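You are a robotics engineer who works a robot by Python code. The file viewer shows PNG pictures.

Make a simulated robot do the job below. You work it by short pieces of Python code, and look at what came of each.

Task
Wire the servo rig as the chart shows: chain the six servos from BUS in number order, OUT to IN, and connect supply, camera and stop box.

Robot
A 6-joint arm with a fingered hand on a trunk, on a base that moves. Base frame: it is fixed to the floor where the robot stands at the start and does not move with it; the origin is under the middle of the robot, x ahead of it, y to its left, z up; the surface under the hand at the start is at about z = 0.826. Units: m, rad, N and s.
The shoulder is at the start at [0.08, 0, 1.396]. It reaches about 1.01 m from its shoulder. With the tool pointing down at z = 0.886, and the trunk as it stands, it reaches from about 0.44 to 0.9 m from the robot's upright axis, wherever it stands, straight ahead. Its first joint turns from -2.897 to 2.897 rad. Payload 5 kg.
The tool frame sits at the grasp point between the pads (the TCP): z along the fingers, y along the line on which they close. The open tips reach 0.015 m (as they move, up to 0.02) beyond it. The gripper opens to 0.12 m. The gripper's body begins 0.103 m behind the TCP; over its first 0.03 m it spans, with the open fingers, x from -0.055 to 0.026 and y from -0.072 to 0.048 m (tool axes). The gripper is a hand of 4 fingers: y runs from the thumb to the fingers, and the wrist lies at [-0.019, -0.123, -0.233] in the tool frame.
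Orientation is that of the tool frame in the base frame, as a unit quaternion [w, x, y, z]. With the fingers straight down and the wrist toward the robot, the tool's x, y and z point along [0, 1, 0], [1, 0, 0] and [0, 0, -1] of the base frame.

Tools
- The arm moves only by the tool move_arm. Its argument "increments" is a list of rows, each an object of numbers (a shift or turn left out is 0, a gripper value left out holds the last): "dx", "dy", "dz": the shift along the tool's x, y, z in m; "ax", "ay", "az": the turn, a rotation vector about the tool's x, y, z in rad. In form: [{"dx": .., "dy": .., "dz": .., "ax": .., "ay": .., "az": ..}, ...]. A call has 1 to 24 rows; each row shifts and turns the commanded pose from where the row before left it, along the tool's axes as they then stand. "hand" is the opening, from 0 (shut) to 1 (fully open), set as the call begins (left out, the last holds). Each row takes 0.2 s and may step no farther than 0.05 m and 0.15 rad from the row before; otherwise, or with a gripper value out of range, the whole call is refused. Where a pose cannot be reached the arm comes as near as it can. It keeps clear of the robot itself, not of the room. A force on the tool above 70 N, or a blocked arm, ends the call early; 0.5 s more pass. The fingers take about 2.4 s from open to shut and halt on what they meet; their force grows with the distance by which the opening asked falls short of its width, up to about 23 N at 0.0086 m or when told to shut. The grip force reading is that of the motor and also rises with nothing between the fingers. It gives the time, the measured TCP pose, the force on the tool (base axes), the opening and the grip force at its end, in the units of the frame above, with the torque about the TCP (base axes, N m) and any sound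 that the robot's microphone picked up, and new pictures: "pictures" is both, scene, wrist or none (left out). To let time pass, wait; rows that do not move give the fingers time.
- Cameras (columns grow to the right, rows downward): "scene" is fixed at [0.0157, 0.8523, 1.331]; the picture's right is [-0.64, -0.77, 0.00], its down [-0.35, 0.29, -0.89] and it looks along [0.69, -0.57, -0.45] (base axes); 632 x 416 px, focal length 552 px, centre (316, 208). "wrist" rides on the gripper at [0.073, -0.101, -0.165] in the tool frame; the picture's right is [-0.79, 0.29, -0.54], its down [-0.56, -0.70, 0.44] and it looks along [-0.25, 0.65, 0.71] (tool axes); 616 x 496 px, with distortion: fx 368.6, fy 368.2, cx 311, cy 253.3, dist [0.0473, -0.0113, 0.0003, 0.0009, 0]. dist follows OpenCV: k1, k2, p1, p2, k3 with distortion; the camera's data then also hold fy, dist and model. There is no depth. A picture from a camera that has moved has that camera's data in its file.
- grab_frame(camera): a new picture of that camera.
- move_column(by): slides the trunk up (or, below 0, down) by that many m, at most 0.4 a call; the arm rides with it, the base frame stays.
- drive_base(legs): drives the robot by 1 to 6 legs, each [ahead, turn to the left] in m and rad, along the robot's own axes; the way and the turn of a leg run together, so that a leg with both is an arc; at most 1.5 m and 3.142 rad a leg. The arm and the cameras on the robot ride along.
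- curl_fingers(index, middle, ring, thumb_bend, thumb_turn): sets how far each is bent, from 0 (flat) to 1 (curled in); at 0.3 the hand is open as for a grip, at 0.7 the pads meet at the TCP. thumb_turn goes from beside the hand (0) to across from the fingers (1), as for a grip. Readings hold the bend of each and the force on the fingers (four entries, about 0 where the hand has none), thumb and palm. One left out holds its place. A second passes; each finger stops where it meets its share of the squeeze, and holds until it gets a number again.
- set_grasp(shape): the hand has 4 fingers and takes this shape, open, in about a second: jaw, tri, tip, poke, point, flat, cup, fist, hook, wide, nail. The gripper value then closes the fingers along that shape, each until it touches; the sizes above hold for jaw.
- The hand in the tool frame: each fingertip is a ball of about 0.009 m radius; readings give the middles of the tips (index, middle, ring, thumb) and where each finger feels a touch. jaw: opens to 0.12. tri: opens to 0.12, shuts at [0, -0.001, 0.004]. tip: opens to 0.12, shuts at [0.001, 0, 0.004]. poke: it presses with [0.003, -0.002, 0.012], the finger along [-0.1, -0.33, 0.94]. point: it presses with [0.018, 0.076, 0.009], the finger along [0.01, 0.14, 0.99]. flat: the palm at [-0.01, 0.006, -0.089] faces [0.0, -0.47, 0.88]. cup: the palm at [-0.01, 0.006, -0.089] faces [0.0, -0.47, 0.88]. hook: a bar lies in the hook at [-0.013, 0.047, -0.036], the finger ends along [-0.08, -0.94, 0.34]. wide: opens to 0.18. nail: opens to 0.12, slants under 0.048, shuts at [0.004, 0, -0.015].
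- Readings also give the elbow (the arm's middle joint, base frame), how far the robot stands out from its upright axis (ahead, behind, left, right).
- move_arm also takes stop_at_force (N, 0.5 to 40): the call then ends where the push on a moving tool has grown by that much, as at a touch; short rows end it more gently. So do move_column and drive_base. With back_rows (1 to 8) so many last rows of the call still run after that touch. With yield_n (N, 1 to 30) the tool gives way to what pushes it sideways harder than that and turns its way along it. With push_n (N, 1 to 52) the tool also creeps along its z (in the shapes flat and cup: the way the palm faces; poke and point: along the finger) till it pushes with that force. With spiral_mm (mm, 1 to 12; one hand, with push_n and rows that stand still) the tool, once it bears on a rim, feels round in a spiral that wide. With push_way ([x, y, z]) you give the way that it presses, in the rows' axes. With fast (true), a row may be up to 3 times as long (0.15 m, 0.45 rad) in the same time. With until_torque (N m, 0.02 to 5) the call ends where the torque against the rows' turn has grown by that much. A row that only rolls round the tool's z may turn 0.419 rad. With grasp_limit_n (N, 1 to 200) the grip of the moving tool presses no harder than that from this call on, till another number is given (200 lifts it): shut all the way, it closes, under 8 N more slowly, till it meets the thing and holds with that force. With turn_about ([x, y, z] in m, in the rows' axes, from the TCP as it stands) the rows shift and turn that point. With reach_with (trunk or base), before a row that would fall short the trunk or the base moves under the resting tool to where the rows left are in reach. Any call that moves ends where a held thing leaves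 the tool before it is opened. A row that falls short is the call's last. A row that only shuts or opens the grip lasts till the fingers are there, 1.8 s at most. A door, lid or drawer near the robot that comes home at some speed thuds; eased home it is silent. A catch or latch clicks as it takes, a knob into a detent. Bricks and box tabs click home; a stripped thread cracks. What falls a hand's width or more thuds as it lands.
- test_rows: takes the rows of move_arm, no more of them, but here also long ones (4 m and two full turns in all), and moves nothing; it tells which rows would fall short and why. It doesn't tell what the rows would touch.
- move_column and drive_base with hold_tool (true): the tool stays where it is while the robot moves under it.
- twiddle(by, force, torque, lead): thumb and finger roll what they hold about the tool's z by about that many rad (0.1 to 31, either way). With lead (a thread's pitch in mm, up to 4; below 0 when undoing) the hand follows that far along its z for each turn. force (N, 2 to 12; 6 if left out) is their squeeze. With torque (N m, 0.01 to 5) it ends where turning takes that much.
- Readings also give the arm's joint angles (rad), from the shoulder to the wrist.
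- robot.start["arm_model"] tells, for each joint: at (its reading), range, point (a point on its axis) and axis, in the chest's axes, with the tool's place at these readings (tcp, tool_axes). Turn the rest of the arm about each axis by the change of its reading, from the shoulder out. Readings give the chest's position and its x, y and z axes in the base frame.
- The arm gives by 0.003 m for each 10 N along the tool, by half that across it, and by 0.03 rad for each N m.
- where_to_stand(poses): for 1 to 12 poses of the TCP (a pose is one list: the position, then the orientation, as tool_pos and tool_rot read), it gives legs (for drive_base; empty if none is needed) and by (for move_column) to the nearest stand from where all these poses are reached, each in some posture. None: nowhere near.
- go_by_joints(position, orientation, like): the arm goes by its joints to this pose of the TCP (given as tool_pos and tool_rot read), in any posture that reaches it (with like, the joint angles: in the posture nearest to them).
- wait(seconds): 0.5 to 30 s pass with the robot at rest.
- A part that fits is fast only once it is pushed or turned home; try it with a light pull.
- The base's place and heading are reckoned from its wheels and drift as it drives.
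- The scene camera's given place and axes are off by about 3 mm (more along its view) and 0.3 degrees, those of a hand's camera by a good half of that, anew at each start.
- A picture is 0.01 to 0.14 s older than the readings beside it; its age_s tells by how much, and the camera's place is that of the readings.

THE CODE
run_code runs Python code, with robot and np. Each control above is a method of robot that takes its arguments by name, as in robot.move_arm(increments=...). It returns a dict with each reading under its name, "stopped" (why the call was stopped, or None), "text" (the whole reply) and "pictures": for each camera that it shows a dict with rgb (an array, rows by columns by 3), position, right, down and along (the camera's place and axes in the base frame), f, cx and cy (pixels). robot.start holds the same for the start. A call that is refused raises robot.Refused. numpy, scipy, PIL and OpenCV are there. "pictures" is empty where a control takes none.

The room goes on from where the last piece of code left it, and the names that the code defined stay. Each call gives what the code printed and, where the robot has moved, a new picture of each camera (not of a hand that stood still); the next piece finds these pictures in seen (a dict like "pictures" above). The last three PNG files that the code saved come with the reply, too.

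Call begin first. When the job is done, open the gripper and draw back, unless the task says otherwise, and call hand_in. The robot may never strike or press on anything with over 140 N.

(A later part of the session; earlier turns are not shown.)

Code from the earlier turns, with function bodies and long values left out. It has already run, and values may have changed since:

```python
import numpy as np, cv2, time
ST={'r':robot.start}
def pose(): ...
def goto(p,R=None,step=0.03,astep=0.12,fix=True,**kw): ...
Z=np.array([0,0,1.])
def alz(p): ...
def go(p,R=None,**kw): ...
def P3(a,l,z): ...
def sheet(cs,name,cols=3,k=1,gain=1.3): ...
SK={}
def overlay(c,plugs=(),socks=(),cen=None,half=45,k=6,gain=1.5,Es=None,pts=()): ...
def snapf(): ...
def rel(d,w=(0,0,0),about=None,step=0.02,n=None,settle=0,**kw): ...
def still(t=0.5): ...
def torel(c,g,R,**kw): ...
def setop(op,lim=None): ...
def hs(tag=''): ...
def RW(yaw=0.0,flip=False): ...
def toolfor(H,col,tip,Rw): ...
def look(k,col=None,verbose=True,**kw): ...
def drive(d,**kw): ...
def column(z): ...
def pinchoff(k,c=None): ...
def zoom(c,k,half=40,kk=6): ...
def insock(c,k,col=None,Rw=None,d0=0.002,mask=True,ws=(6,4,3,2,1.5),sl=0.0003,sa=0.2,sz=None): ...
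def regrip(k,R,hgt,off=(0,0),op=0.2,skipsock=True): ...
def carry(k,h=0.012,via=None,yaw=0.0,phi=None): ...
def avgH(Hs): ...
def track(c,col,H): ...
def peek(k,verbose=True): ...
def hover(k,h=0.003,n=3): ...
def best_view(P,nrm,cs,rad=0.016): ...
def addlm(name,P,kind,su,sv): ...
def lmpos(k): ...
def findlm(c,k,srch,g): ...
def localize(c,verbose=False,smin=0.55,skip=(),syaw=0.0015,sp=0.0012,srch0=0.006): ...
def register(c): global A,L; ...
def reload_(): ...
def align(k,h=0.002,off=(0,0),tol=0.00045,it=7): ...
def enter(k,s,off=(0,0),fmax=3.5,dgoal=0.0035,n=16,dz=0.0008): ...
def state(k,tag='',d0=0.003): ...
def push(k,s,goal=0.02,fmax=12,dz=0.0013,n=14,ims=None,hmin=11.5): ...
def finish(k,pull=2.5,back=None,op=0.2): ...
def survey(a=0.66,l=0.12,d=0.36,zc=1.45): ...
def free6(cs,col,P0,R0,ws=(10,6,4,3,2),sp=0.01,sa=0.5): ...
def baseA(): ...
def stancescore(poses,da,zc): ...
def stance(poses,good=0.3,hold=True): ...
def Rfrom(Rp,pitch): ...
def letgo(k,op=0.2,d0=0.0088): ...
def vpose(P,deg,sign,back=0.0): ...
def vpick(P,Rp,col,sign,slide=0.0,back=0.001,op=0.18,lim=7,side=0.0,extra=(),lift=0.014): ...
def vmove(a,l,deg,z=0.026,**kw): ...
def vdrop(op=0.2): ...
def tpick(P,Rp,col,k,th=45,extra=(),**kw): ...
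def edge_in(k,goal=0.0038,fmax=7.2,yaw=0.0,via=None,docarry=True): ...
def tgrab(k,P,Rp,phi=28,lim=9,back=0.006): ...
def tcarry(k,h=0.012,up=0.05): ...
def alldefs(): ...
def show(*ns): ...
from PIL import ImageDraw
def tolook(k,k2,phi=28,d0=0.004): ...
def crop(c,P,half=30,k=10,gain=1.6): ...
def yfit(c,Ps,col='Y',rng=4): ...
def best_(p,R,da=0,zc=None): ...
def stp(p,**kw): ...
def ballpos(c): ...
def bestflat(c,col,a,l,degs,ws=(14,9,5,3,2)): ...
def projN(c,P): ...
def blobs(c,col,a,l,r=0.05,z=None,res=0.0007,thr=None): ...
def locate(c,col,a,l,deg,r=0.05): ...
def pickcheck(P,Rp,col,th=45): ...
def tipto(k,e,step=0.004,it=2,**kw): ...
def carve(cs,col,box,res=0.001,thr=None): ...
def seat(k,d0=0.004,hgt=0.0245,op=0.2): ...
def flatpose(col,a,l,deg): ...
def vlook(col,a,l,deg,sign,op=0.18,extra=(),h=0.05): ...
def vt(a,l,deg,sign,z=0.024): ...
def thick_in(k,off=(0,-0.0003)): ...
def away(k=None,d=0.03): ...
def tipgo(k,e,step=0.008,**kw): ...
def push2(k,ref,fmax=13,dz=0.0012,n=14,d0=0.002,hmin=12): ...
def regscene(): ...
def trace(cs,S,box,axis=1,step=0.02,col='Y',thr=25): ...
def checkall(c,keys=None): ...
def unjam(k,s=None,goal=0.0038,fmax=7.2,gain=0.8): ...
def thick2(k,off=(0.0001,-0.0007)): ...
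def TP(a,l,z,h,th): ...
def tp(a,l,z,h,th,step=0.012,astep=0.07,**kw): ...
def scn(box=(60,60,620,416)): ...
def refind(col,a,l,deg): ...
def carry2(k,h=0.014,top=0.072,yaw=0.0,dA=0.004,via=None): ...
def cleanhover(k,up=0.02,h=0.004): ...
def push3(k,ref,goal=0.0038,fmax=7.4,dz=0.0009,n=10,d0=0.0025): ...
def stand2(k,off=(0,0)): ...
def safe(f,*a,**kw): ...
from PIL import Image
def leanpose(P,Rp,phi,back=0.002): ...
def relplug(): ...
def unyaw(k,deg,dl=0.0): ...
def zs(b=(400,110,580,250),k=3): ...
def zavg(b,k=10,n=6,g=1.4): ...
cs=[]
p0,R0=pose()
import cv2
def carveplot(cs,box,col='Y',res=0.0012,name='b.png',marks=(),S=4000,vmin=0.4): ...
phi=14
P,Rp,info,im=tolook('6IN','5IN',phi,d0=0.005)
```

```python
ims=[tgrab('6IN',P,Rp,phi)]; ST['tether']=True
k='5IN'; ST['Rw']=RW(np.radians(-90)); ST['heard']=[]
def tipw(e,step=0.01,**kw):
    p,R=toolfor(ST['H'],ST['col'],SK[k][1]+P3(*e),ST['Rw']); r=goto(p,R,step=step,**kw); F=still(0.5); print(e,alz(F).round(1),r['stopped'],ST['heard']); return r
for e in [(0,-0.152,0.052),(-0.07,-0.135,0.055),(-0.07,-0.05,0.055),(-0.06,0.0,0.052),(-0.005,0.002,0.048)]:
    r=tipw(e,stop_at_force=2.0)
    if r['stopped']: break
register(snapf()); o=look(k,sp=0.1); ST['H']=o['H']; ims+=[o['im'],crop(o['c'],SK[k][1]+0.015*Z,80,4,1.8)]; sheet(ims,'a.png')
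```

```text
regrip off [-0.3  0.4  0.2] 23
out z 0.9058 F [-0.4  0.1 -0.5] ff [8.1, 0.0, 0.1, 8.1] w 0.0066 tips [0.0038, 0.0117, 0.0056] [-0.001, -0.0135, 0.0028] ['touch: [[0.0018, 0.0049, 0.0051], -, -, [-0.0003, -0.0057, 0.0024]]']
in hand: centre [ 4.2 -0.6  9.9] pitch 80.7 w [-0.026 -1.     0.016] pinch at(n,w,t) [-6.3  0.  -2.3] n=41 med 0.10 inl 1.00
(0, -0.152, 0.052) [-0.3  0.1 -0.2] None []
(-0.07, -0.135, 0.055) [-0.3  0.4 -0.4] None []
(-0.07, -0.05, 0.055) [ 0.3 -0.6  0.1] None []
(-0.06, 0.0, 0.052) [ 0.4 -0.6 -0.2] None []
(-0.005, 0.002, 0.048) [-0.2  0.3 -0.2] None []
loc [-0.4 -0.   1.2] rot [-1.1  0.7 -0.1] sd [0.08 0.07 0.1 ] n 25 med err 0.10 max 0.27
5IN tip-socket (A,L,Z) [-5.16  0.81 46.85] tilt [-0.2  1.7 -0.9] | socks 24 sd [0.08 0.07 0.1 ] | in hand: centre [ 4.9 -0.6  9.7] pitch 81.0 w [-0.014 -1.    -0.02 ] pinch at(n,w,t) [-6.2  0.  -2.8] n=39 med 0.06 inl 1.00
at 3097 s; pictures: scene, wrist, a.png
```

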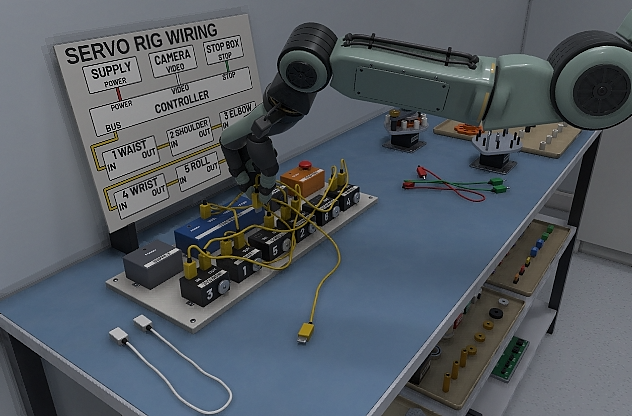

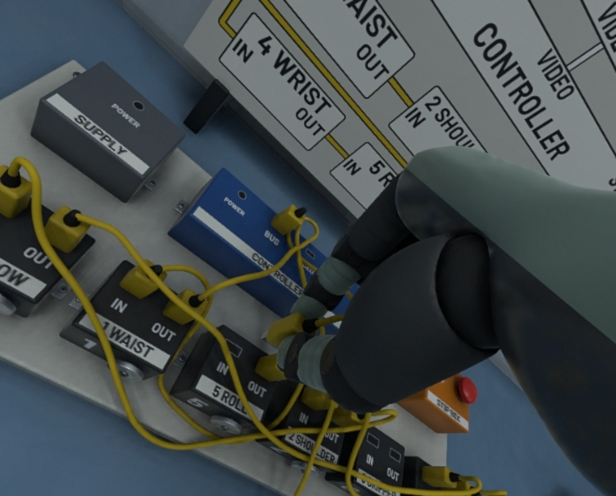

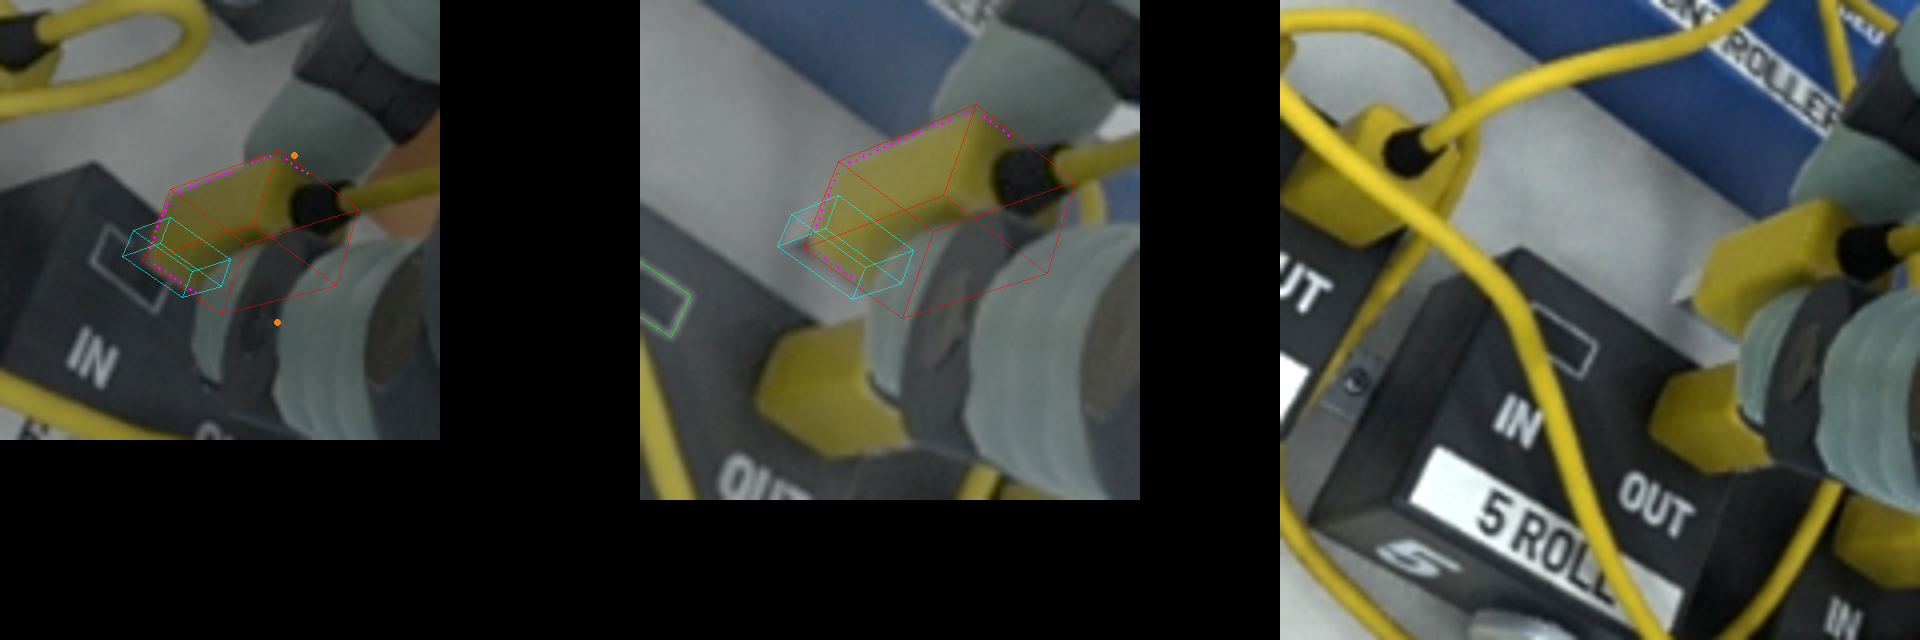

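```python
ims=[]
for e in ((0.007,0.001,0.03),(0.008,0.0,0.008),(0.0,-0.0005,0.006)):
    s=tipto(k,e,step=0.005,it=1,stop_at_force=2.5); ims.append(crop(s['c'],SK[k][1]+P3(0,0.0,0.012),65,5,2.0))
sheet(ims,'a.png')
```

```text
tip [ 7.6  0.6 29.8] F [ 0.1  0.1 -0.2] []
tip [8.1 0.1 8.5] F [ 0.2 -0.   0. ] []
tip [-0.3 -0.5  5.4] F [-0.   0.1 -0.6] []
at 3104 s; pictures: scene, wrist, a.png
```

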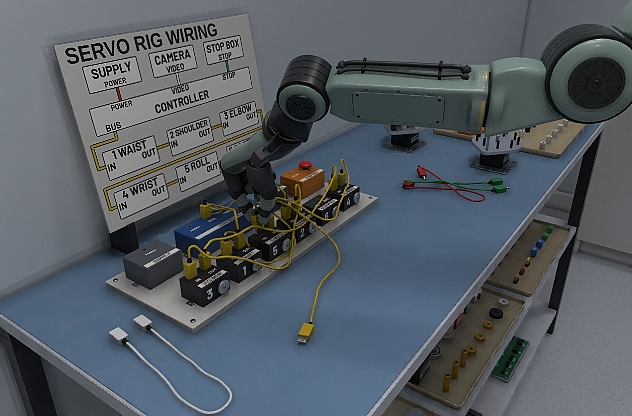

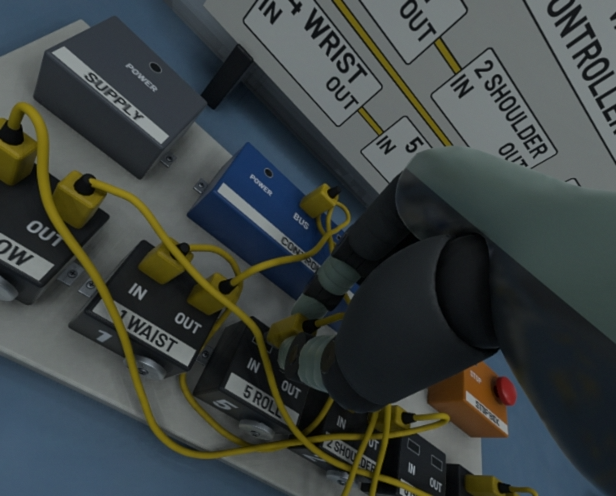

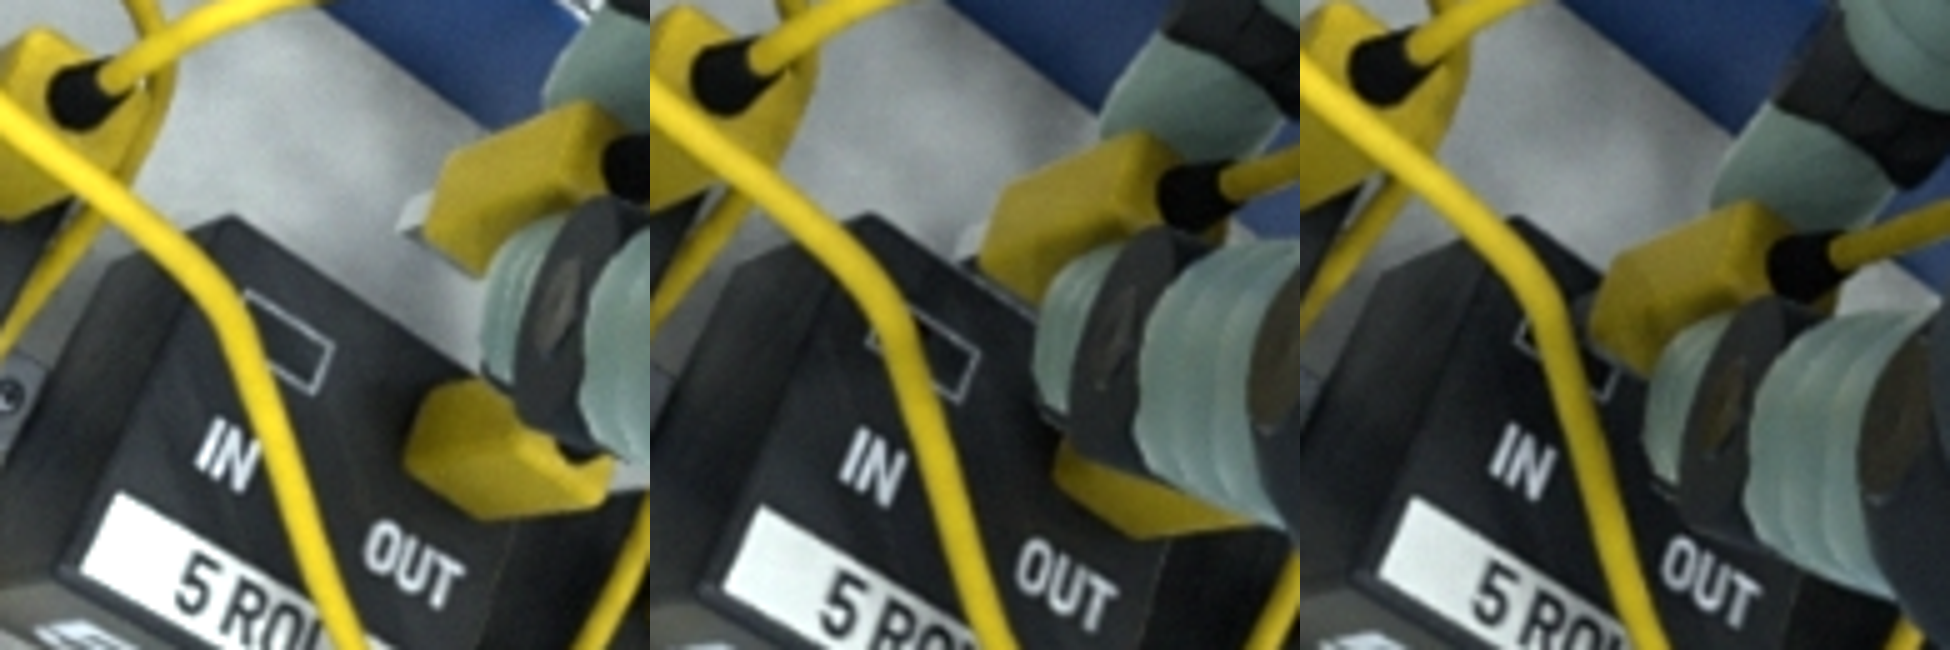

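```python
Hk=ST['H']; ST['heard']=[]; ims=[]
rel(P3(0,0,-0.002),n=2)
for i in range(3):
    rel(P3(-0.008,0.001,0),step=0.004,stop_at_force=1.5); F=still(); print(alz(F).round(1),ST['heard'])
    if np.linalg.norm(F)>1.2: break
ims.append(crop(localize(snapf())[0],SK[k][1]+P3(0,0.0,0.012),65,5,2.0))
rel(P3(0.008*(i+1),-0.001*(i+1),0.003),step=0.004); s=peek(k,True); ims.append(crop(s['c'],SK[k][1]+P3(0,0.0,0.012),65,5,2.0)); sheet(ims,'a.png')
```

```text
[-0.   0.2 -0. ] []
[-0.1 -0.3 -0.3] []
[ 0.1 -0.1  0. ] []
  tip [-0.9 -0.3  6.2] F [ 0.1 -0.  -0. ] ff 8.0 shift [1.1 0.2] n 38 med 0.13 socks 22
at 3111 s; pictures: scene, wrist, a.png
```

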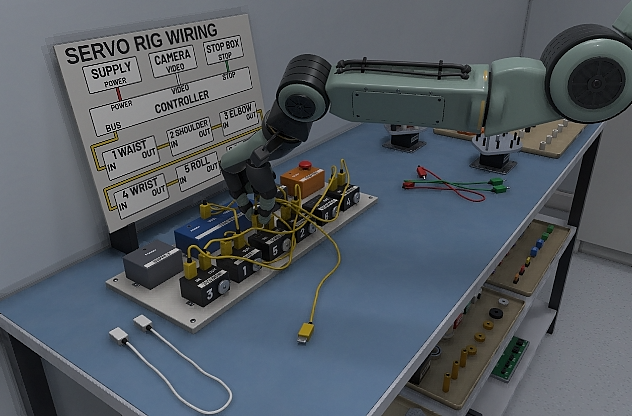

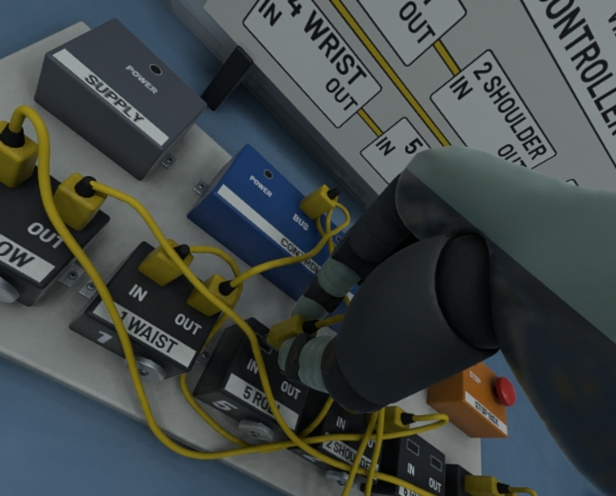

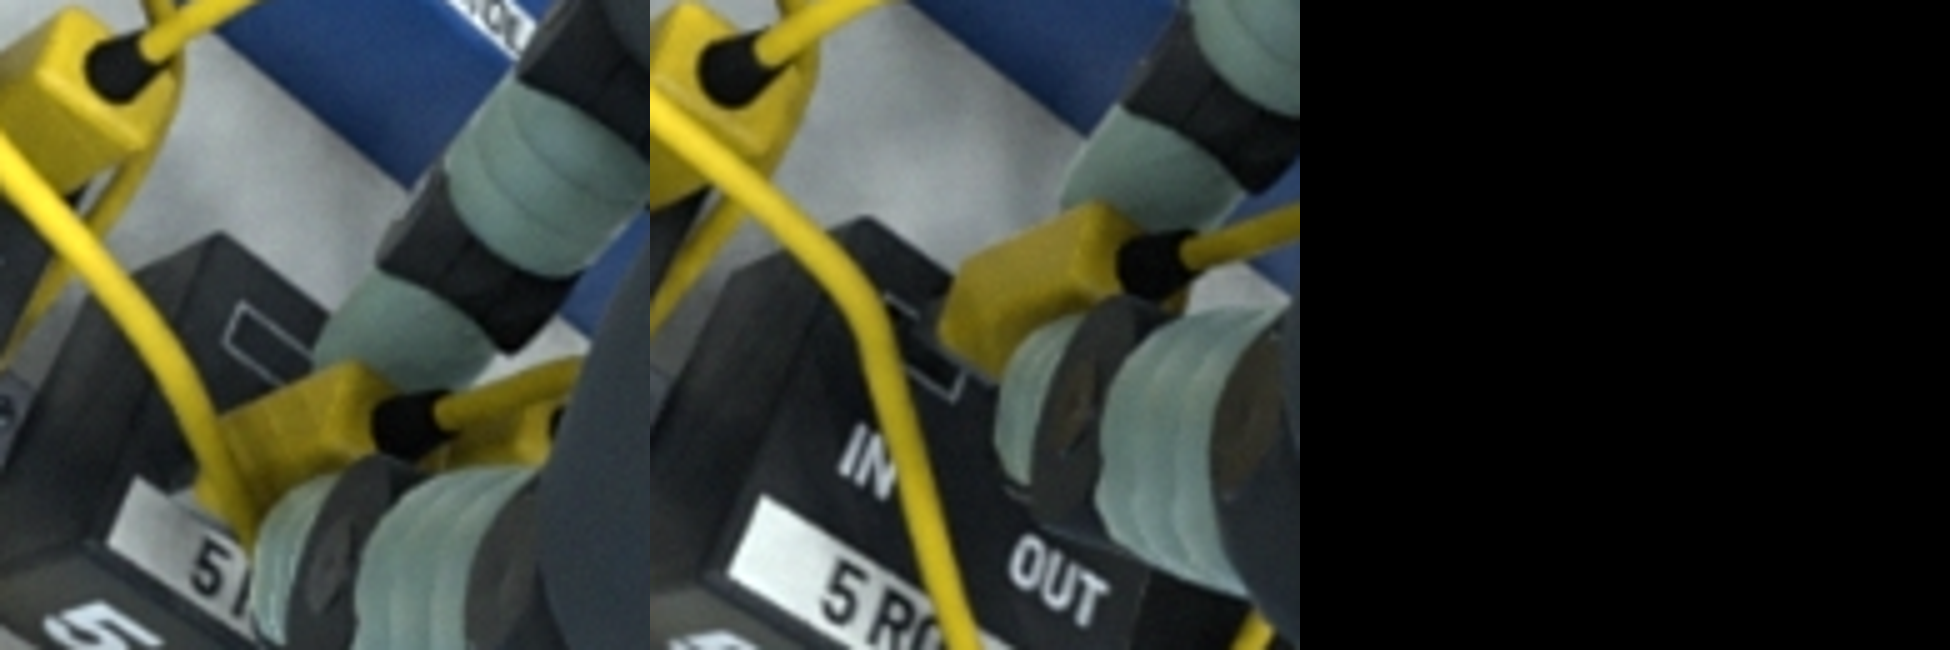

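```python
Hs=[]
for i in range(3):
    o=look(k,sp=0.08,np_=3,verbose=(i==2)); Hs.append(o['H'])
ST['H']=avgH(Hs)
p,R=toolfor(ST['H'],'Ys',SK[k][1]+0.005*Z,ST['Rw']); torel(o['c'],p,R,step=0.004,settle=2)
Hs=[]
for i in range(2):
    o=look(k,sp=0.06,np_=3,verbose=(i==1)); Hs.append(o['H'])
ST['H']=avgH(Hs)
_track=track
def track_fixed(c,col,H):
    p,R=c['tool']; return p+R@H[0],R@H[1],np.zeros(2),dict(n=0,med=0)
track=track_fixed
try:
    s=align(k,off=(0.0,-0.0006)); s=enter(k,s,off=(0.0,-0.0006),dgoal=0.0042)
finally: track=_track
pinch(3,True); e,c=pinchoff(k); print(e.round(1))
sheet([o['im'],s['im'],crop(s['c'],SK[k][1]+0.006*Z,30,8,2.6)],'a.png')
```

```text
5IN tip-socket (A,L,Z) [-0.79 -0.77  5.5 ] tilt [-0.6  2.3 -1.4] | socks 23 sd [0.05 0.05 0.08] | in hand: centre [ 4.  -1.  10.7] pitch 81.4 w [-0.008 -1.    -0.03 ] pinch at(n,w,t) [-6.7  0.  -1.9] n=38 med 0.12 inl 1.00
5IN tip-socket (A,L,Z) [0.02 0.47 5.75] tilt [-0.2 -0.4 -0.1] | socks 25 sd [0.05 0.04 0.08] | in hand: centre [ 4.2 -1.2 10.2] pitch 81.6 w [-0.004 -1.    -0.031] pinch at(n,w,t) [-6.1  0.  -2.2] n=38 med 0.12 inl 1.00
enter: in steps 10 tip [ 0.6 -0.  -4.2] F [-0.3 -0.2  4.5]
[ 0.4 -2.  23.9]
at 3136 s; pictures: scene, wrist, a.png
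```

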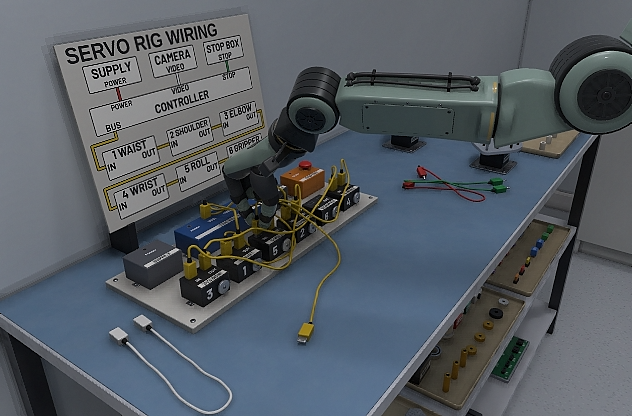

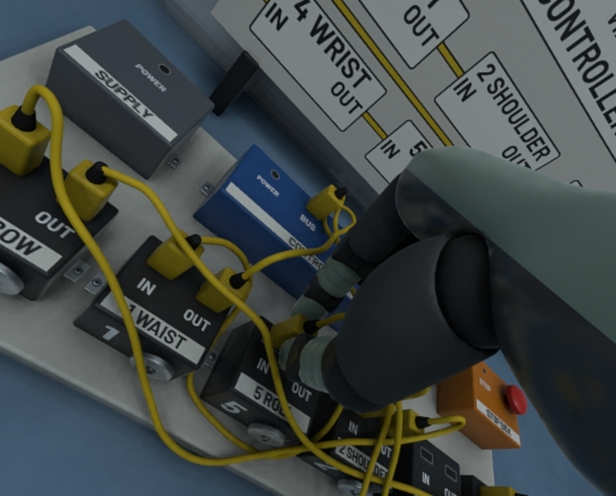

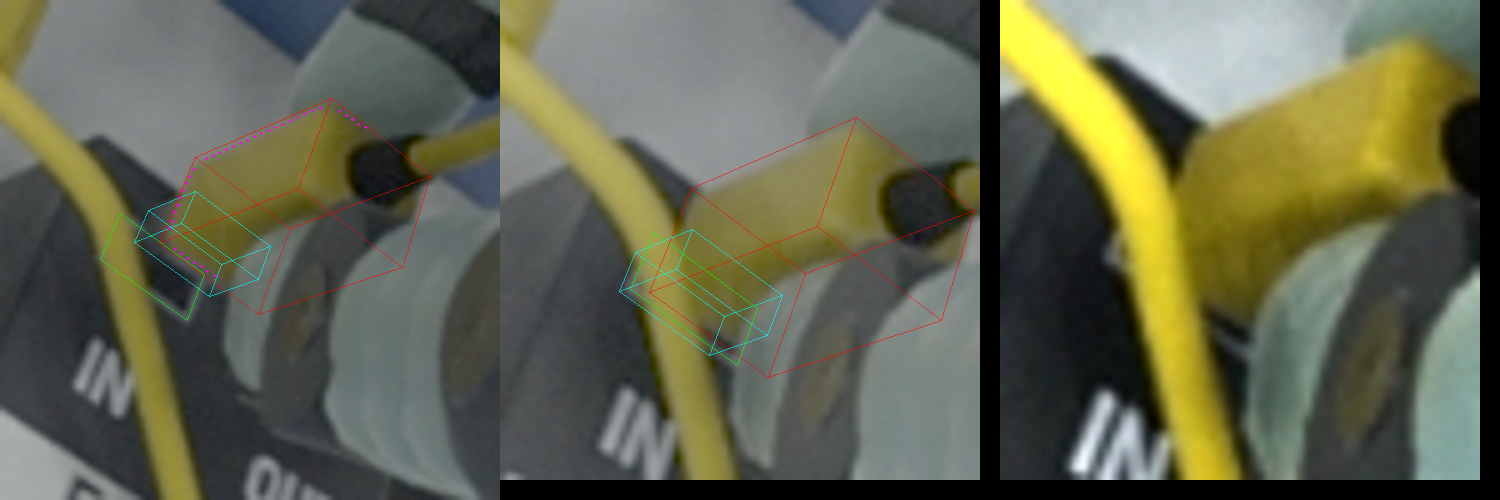

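```python
setop(0,12); snap,im2=push2(k,(0.3,-1.4),n=11,d0=0.003); print(snap)
sheet(im2[-3:],'a.png')
```

```text
pinch [ 0.7 -2.4 24. ] F [ 0.1 -0.4  5. ] depth 3.1 n 27
  pinch [ 0.4 -1.5 23.2] F [ 0.4 -1.5  6.2] depth 4.3 n 23
  pinch [ 0.3 -1.8 22.5] F [ 0.1 -0.5  6.2] depth 4.6 n 23
  pinch [ 0.6 -0.9 21.9] F [ 0.6 -1.1  8. ] depth 5.6 n 26
  pinch [ 0.6 -1.7 21.4] F [ 0.2 -0.8  9.3] depth 5.6 n 25
  >> heard: snap
  pinch [ 0.3 -1.2 18.6] F [ 0.6 -0.7  7.2] depth 8.8 n 28
  pinch [ 0.6 -2.2 18.1] F [ 0.5 -0.4  7.8] depth 8.6 n 29
True
at 3152 s; pictures: scene, wrist, a.png
```

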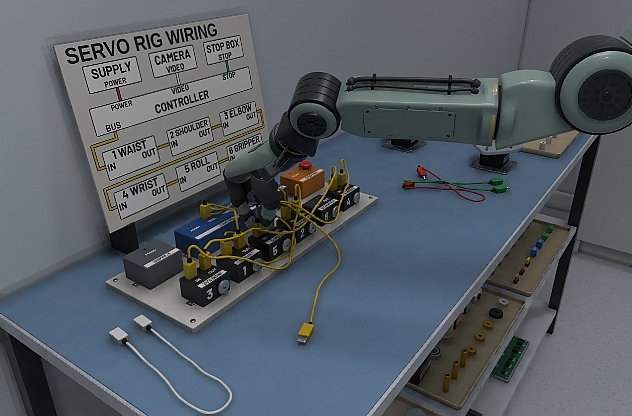

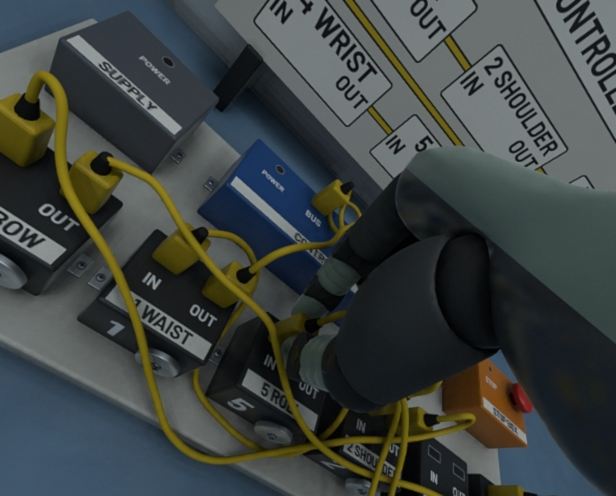

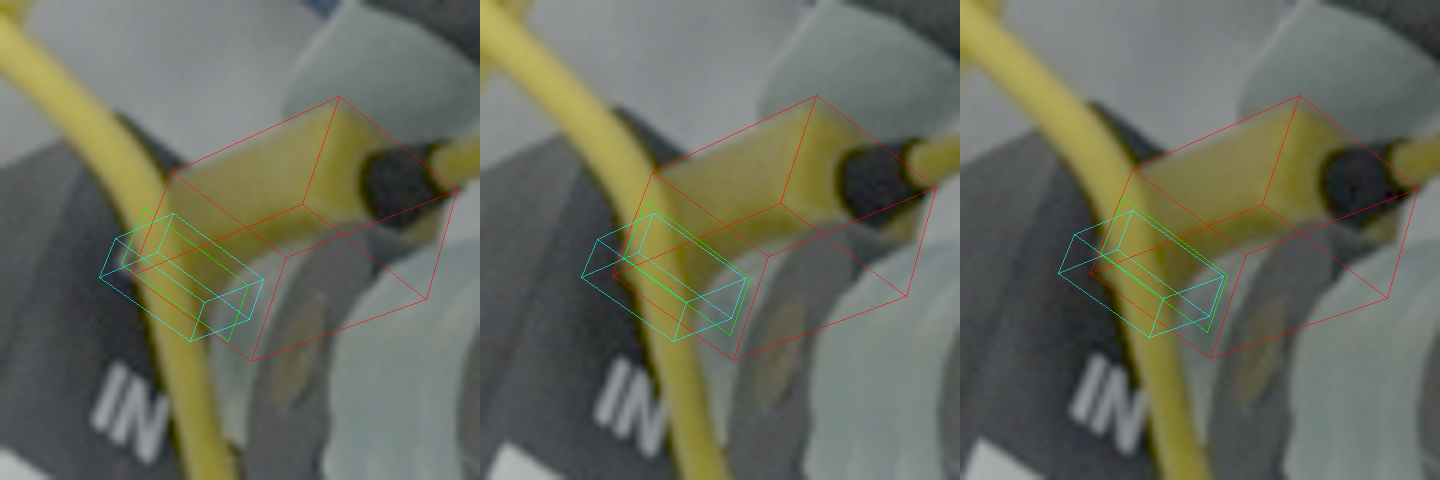

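```python
rel(-0.001*Z,n=3,settle=1); print(alz(still()).round(1))
im,info=letgo(k,op=0.17); away(k); still(); ST['centred']=False; ST['tether']=False
rel(0.03*Z,step=0.012); tp(0.76,0.18,0.975,140,-30,step=0.02,minclear=0.02); still(); c,li=localize(snapf())
ims=[]
for kk in ('5IN','5OUT'):
    P,Rp,info=insock(c,kk,col='Y',Rw=RW(),d0=0.0088,sa=0.1); print(kk,info['txt']); ims.append(overlay(c,[(P,Rp,'Y')],[kk],half=50,k=5,gain=2))
sheet(ims,'a.png')
```

```text
[ 0.9 -0.6  7.6]
released: depth 9.3 off [0.2 0.1] top leans (A,L) -0.5 0.1 yaw 1.7 sd [0.6 0.7 1.3] n=48 med 0.08 F [0. 0. 1.]
5IN depth 8.8 off [-0.   0.3] top leans (A,L) -0.5 0.7 yaw 1.5 sd [0.5 1.5 1.1] n=44 med 0.11
5OUT depth 9.1 off [-0.   0.1] top leans (A,L) -0.7 -0.7 yaw 0.5 sd [0.4 1.2 0.8] n=57 med 0.09
at 3168 s; pictures: scene, wrist, a.png
```

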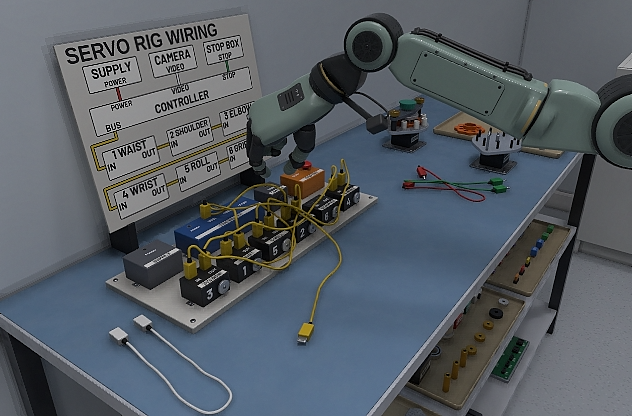

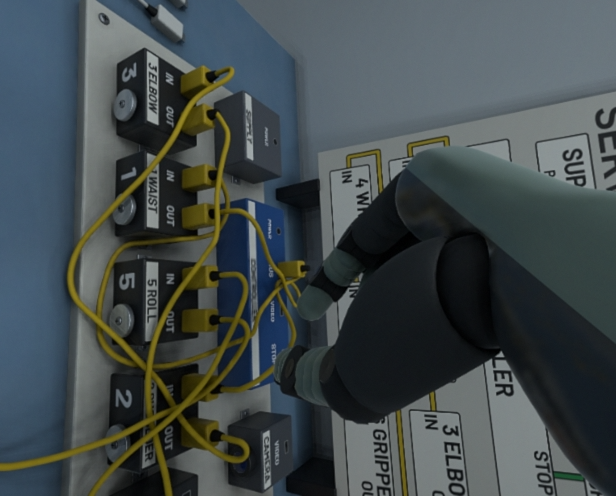

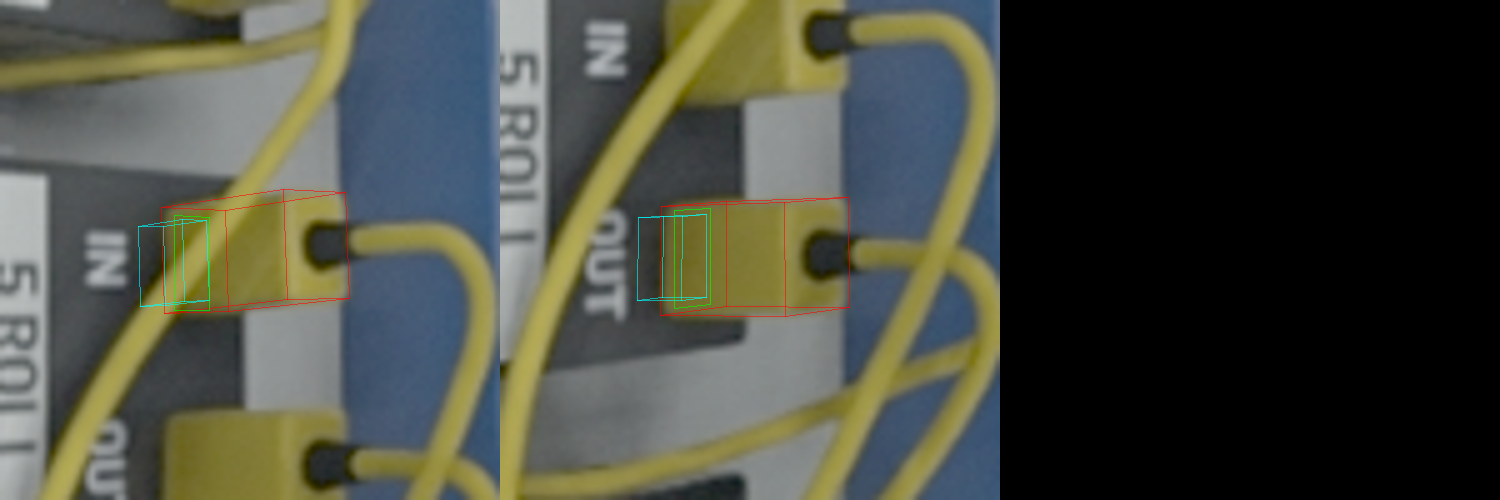

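```python
tp(0.75,0.07,0.975,150,-30,step=0.02,minclear=0.02); still(); c6=localize(snapf())[0]
tp(0.60,0.25,0.93,115,28,step=0.025,astep=0.1,minclear=0.02); still(); c=snapf(); register(c); c=snapf()
print([(m.round(3),round(d),ar) for m,d,ar in blobs(c,'Y',0.57,0.35,0.1)])
P,Rp,info=locate(c,'Y',0.57,0.35,110,r=0.08)
sheet([crop(c6,SK['6IN'][1]+P3(-0.02,0,0.01),110,3,1.6),overlay(c,[(P,Rp,'Y')],half=60,k=5)],'a.png'); pickcheck(P,Rp,'Y')
```

```text
loc [-0.2  0.7 -0.9] rot [0.  0.1 0.8] sd [0.67 0.93 0.9 ] n 7 med err 0.09 max 0.20
[(array([0.592, 0.333]), 105, 249.9)]
found A 0.5928 L 0.3334 z 0.8262 deg 107.5 53 0.1 0.98
clear 0.0305 (0, 6) 0.0419 (0, 2) reach [0.6, 0.17, 0.18]
at 3174 s; pictures: scene, wrist, a.png
```

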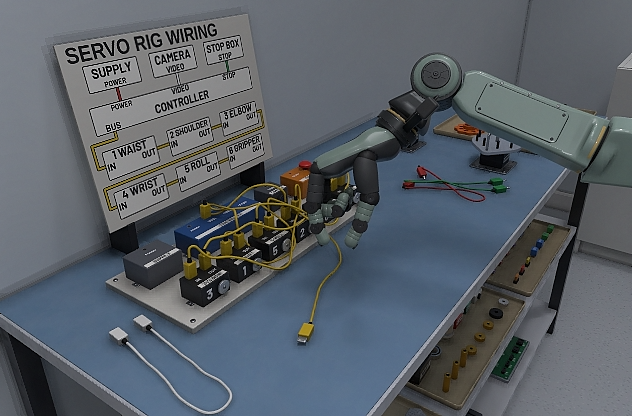

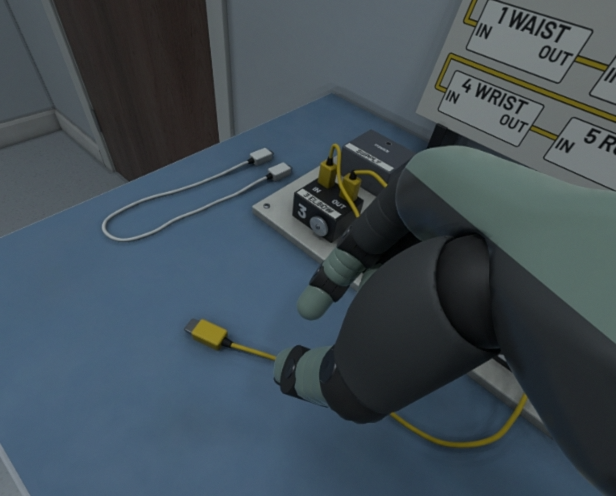

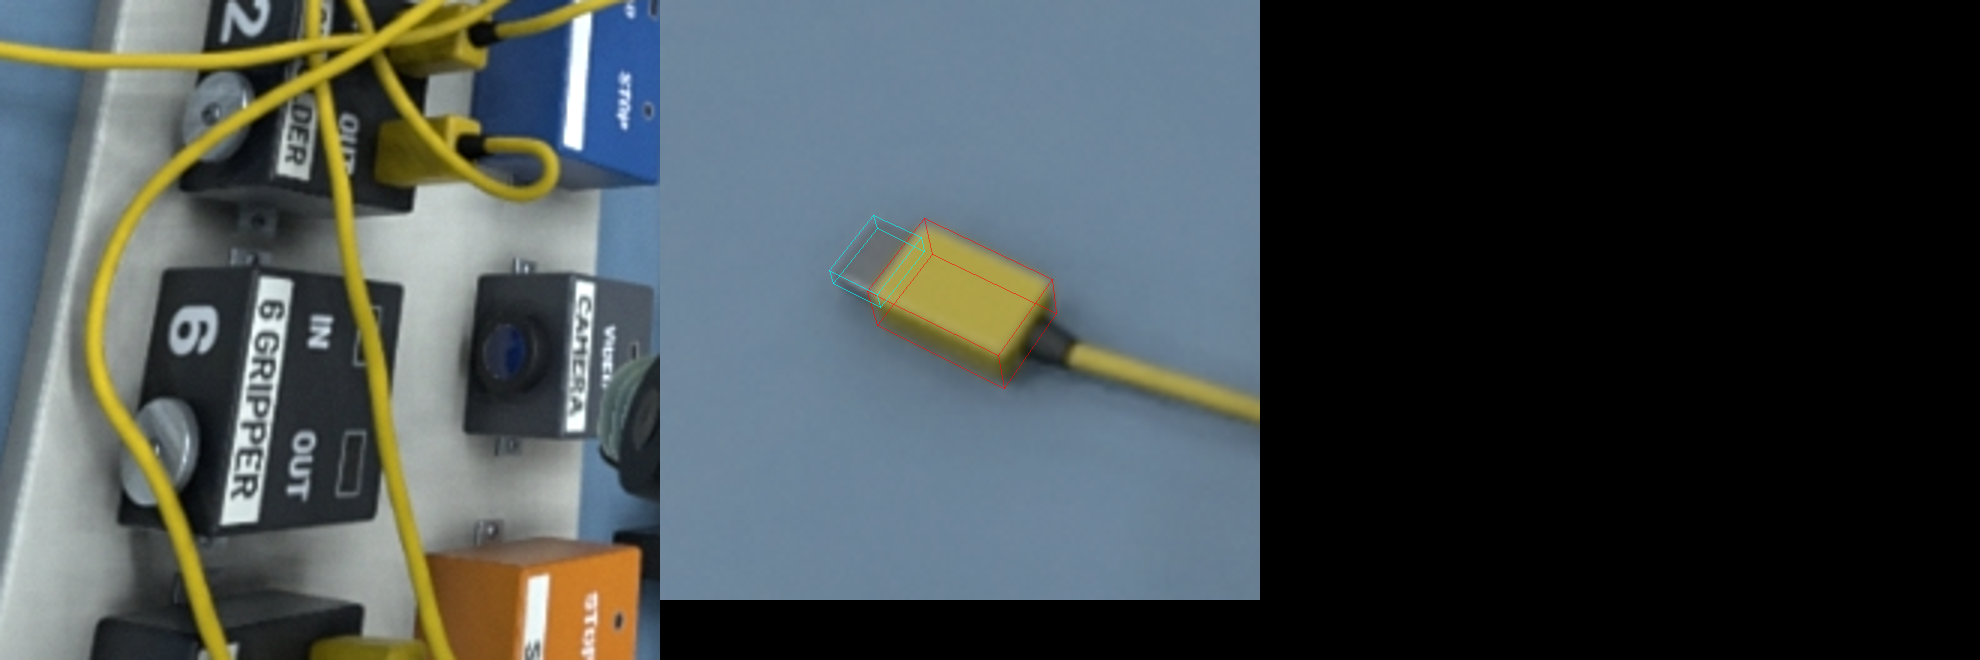

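```python
ST['centred']=False; ST['heard']=[]
ims=tpick(P,Rp,'Y','6IN'); ST['tether']=True
k='6IN'; carry2(k,h=0.028); o=look(k,sp=0.1,np_=4); ST['H']=o['H']; hs('over'); sheet(ims+[o['im']],'a.png')
```

```text
pre A 0.5917 L 0.3327 z 0.8261 deg 107.5 66 0.12 1.0
STOPPED: stopped in row 10: the force on the tool changed by as much as was asked; t
press z 0.8342 F [0.3 0.5 2.6] ff [0.2, 0.0, 0.1, 2.6] w 0.0226 tips [0.0014, 0.0186, 0.005] [0.0006, -0.0205, 0.0038] ['touch: [-, -, -, [-0.0072, -0.0226, 0.0139]]']
held z 0.8567 F [0.1 0.  0. ] ff [2.9, 0.0, 0.0, 2.8] w 0.0124 tips [0.0028, 0.0152, 0.005] [0.0006, -0.0162, 0.004] ['touch: [[0.0014, 0.0073, 0.0043], -, -, [-0.0005, -0.0078, 0.0038]]']
in hand: centre [-0.1 -0.  12.1] pitch 45.1 w [-0.078 -0.997 -0.018] pinch at(n,w,t) [-5.   0.   5.9] n=34 med 0.11 inl 1.00
loc [ 2.3 -1.7  0.1] rot [0.4 0.6 0. ] sd [0.16 0.11 0.16] n 21 med err 0.10 max 0.27
carried: F [-0.1  0.5  0.2] []
6IN tip-socket (A,L,Z) [ 3.08 -1.21 27.49] tilt [-0.2  3.1  0.3] | socks 13 sd [0.14 0.1  0.12] | in hand: centre [ 0.5 -0.2 11.7] pitch 42.0 w [-0.085 -0.996 -0.017] pinch at(n,w,t) [-4.6 -0.   5.2] n=33 med 0.05 inl 1.00
over z 0.9242 F [ 0.1  0.3 -0.1] ff [2.8, 0.0, 0.0, 2.9] w 0.0124 tips [0.0028, 0.0152, 0.005] [0.0009, -0.0155, 0.0037] ['touch: [[0.0009, 0.0071, 0.005], -, -, [0.0006, -0.0083, 0.0053]]']
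at 3206 s; pictures: scene, wrist, a.png
```

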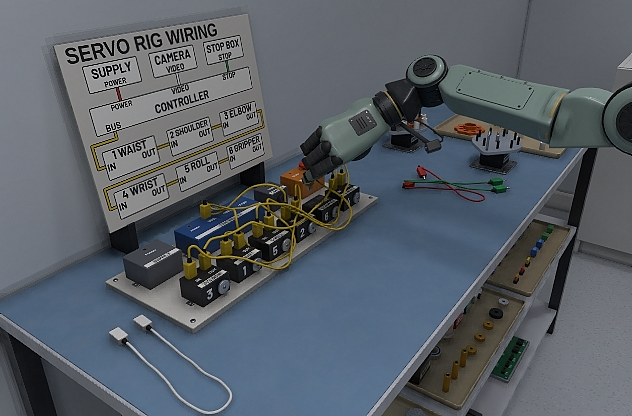

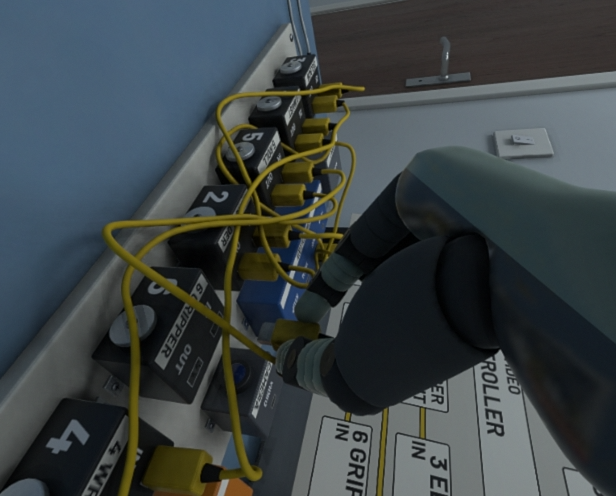

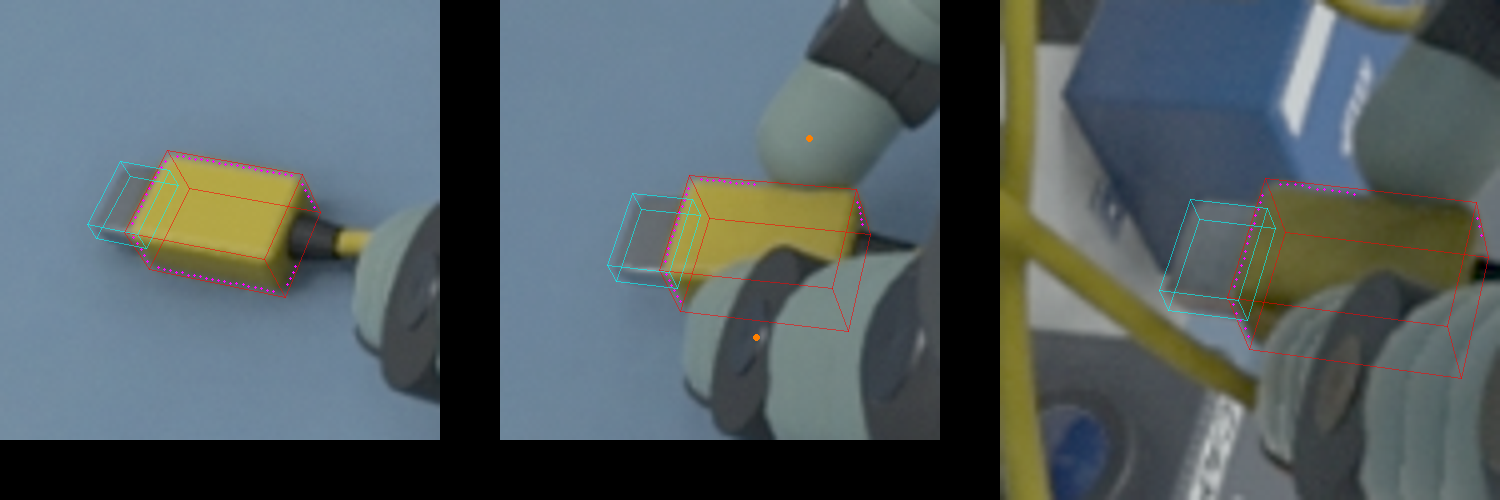

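```python
c=localize(snapf())[0]
zavg((270,150,370,240),10,5,1.6).save('a.png'); crop(c,SK[k][1]+P3(-0.01,0,0.005),90,5,2.0).save('b.png')
```

```text
at 3206 s; pictures: a.png, b.png
```

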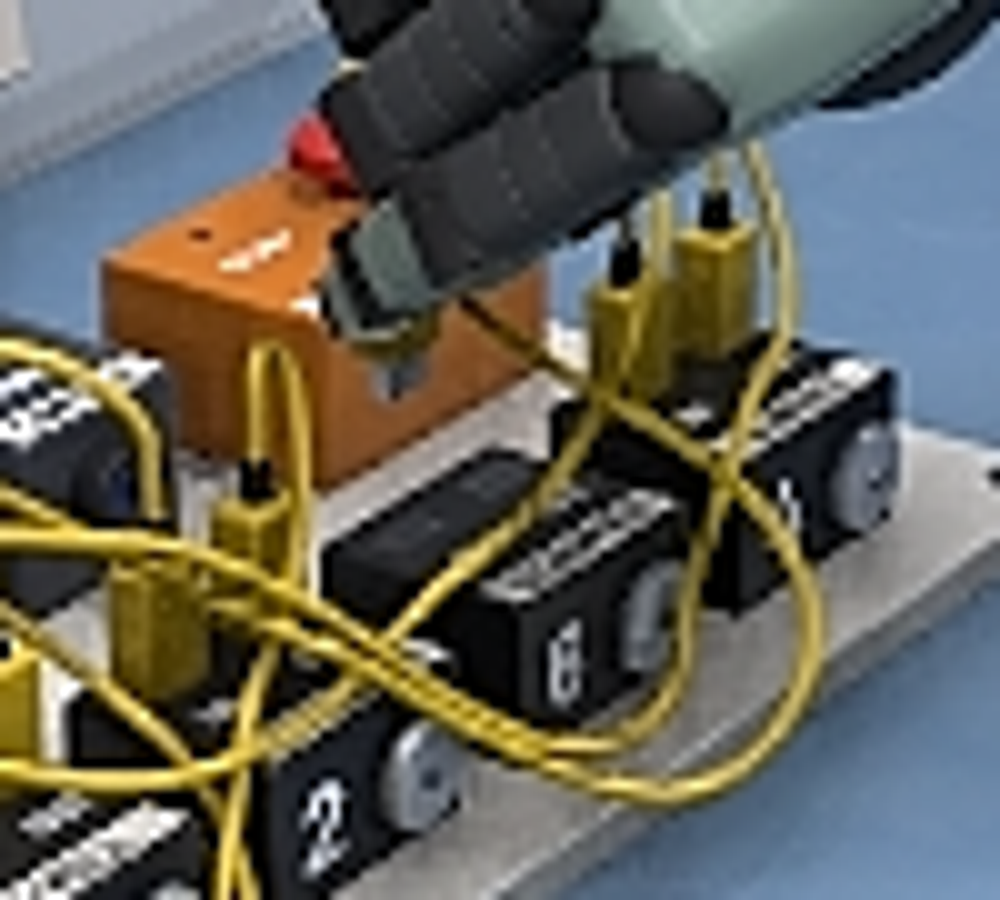

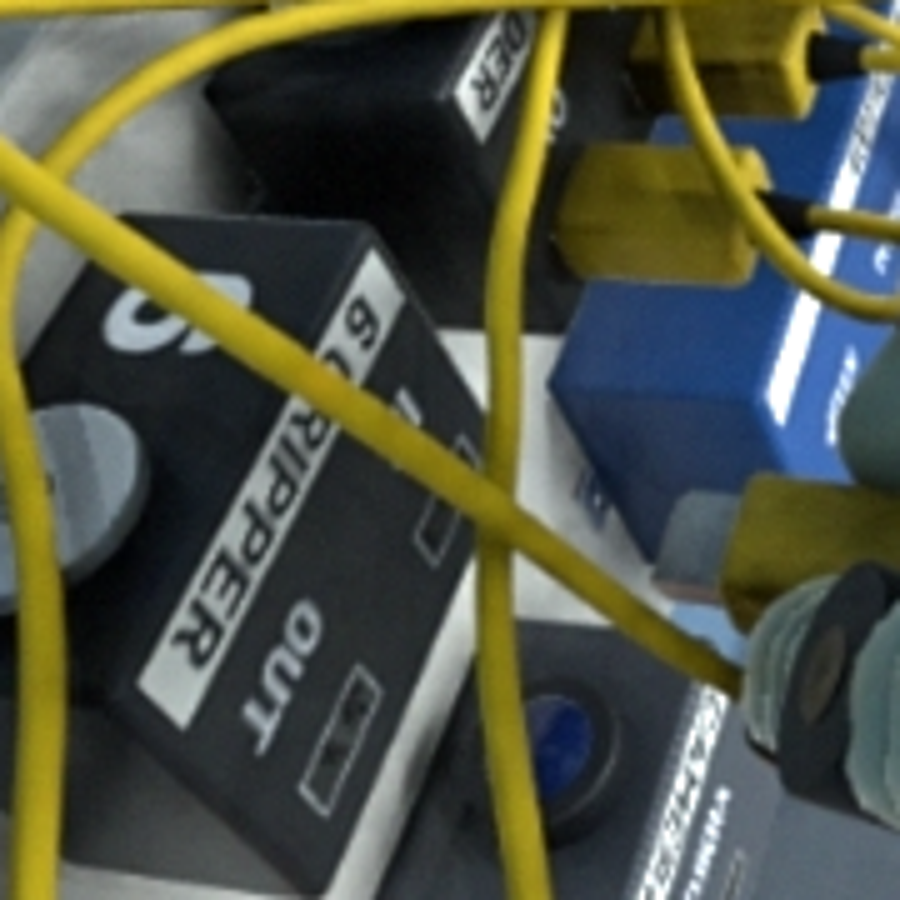

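```python
Hs=[o['H']]
p,R=toolfor(ST['H'],'Y',SK[k][1]+P3(0.002,0,0.03),ST['Rw']); torel(c,p,R,step=0.004,settle=2)
for i in range(2):
    o=look(k,sp=0.08,np_=3); Hs.append(o['H'])
ST['H']=avgH(Hs[1:]); ims=[o['im']]
p,R=toolfor(ST['H'],'Y',SK[k][1]+P3(0.001,0,0.012),ST['Rw']); torel(o['c'],p,R,step=0.004,settle=2,stop_at_force=2.5); c=localize(snapf(),skip=(k,))[0]; ims.append(crop(c,SK[k][1]+0.008*Z,50,5,2.4))
p,R=toolfor(ST['H'],'Y',SK[k][1]+P3(0.0,0,0.0035),ST['Rw']); torel(c,p,R,step=0.004,settle=2,stop_at_force=2.5); s=peek(k,True); ims+=[crop(s['c'],SK[k][1]+0.008*Z,50,5,2.4),s['im']]
sheet(ims,'a.png')
```

```text
6IN tip-socket (A,L,Z) [ 0.68 -0.15 29.78] tilt [-1.3  1.5  1. ] | socks 12 sd [0.14 0.1  0.11] | in hand: centre [ 0.7 -0.2 11.4] pitch 40.9 w [-0.11  -0.994 -0.022] pinch at(n,w,t) [-4.5 -0.   4.9] n=34 med 0.06 inl 1.00
6IN tip-socket (A,L,Z) [ 0.84 -0.19 29.72] tilt [-1.4  1.4  1.1] | socks 12 sd [0.14 0.1  0.11] | in hand: centre [ 0.7 -0.2 11.5] pitch 40.9 w [-0.113 -0.993 -0.023] pinch at(n,w,t) [-4.4 -0.   4.9] n=34 med 0.05 inl 1.00
  tip [-0.9 -0.3  3.8] F [-0.   0.2  0.5] ff 3.1 shift [-0.1 -0. ] n 28 med 0.09 socks 10
at 3212 s; pictures: scene, wrist, a.png
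```

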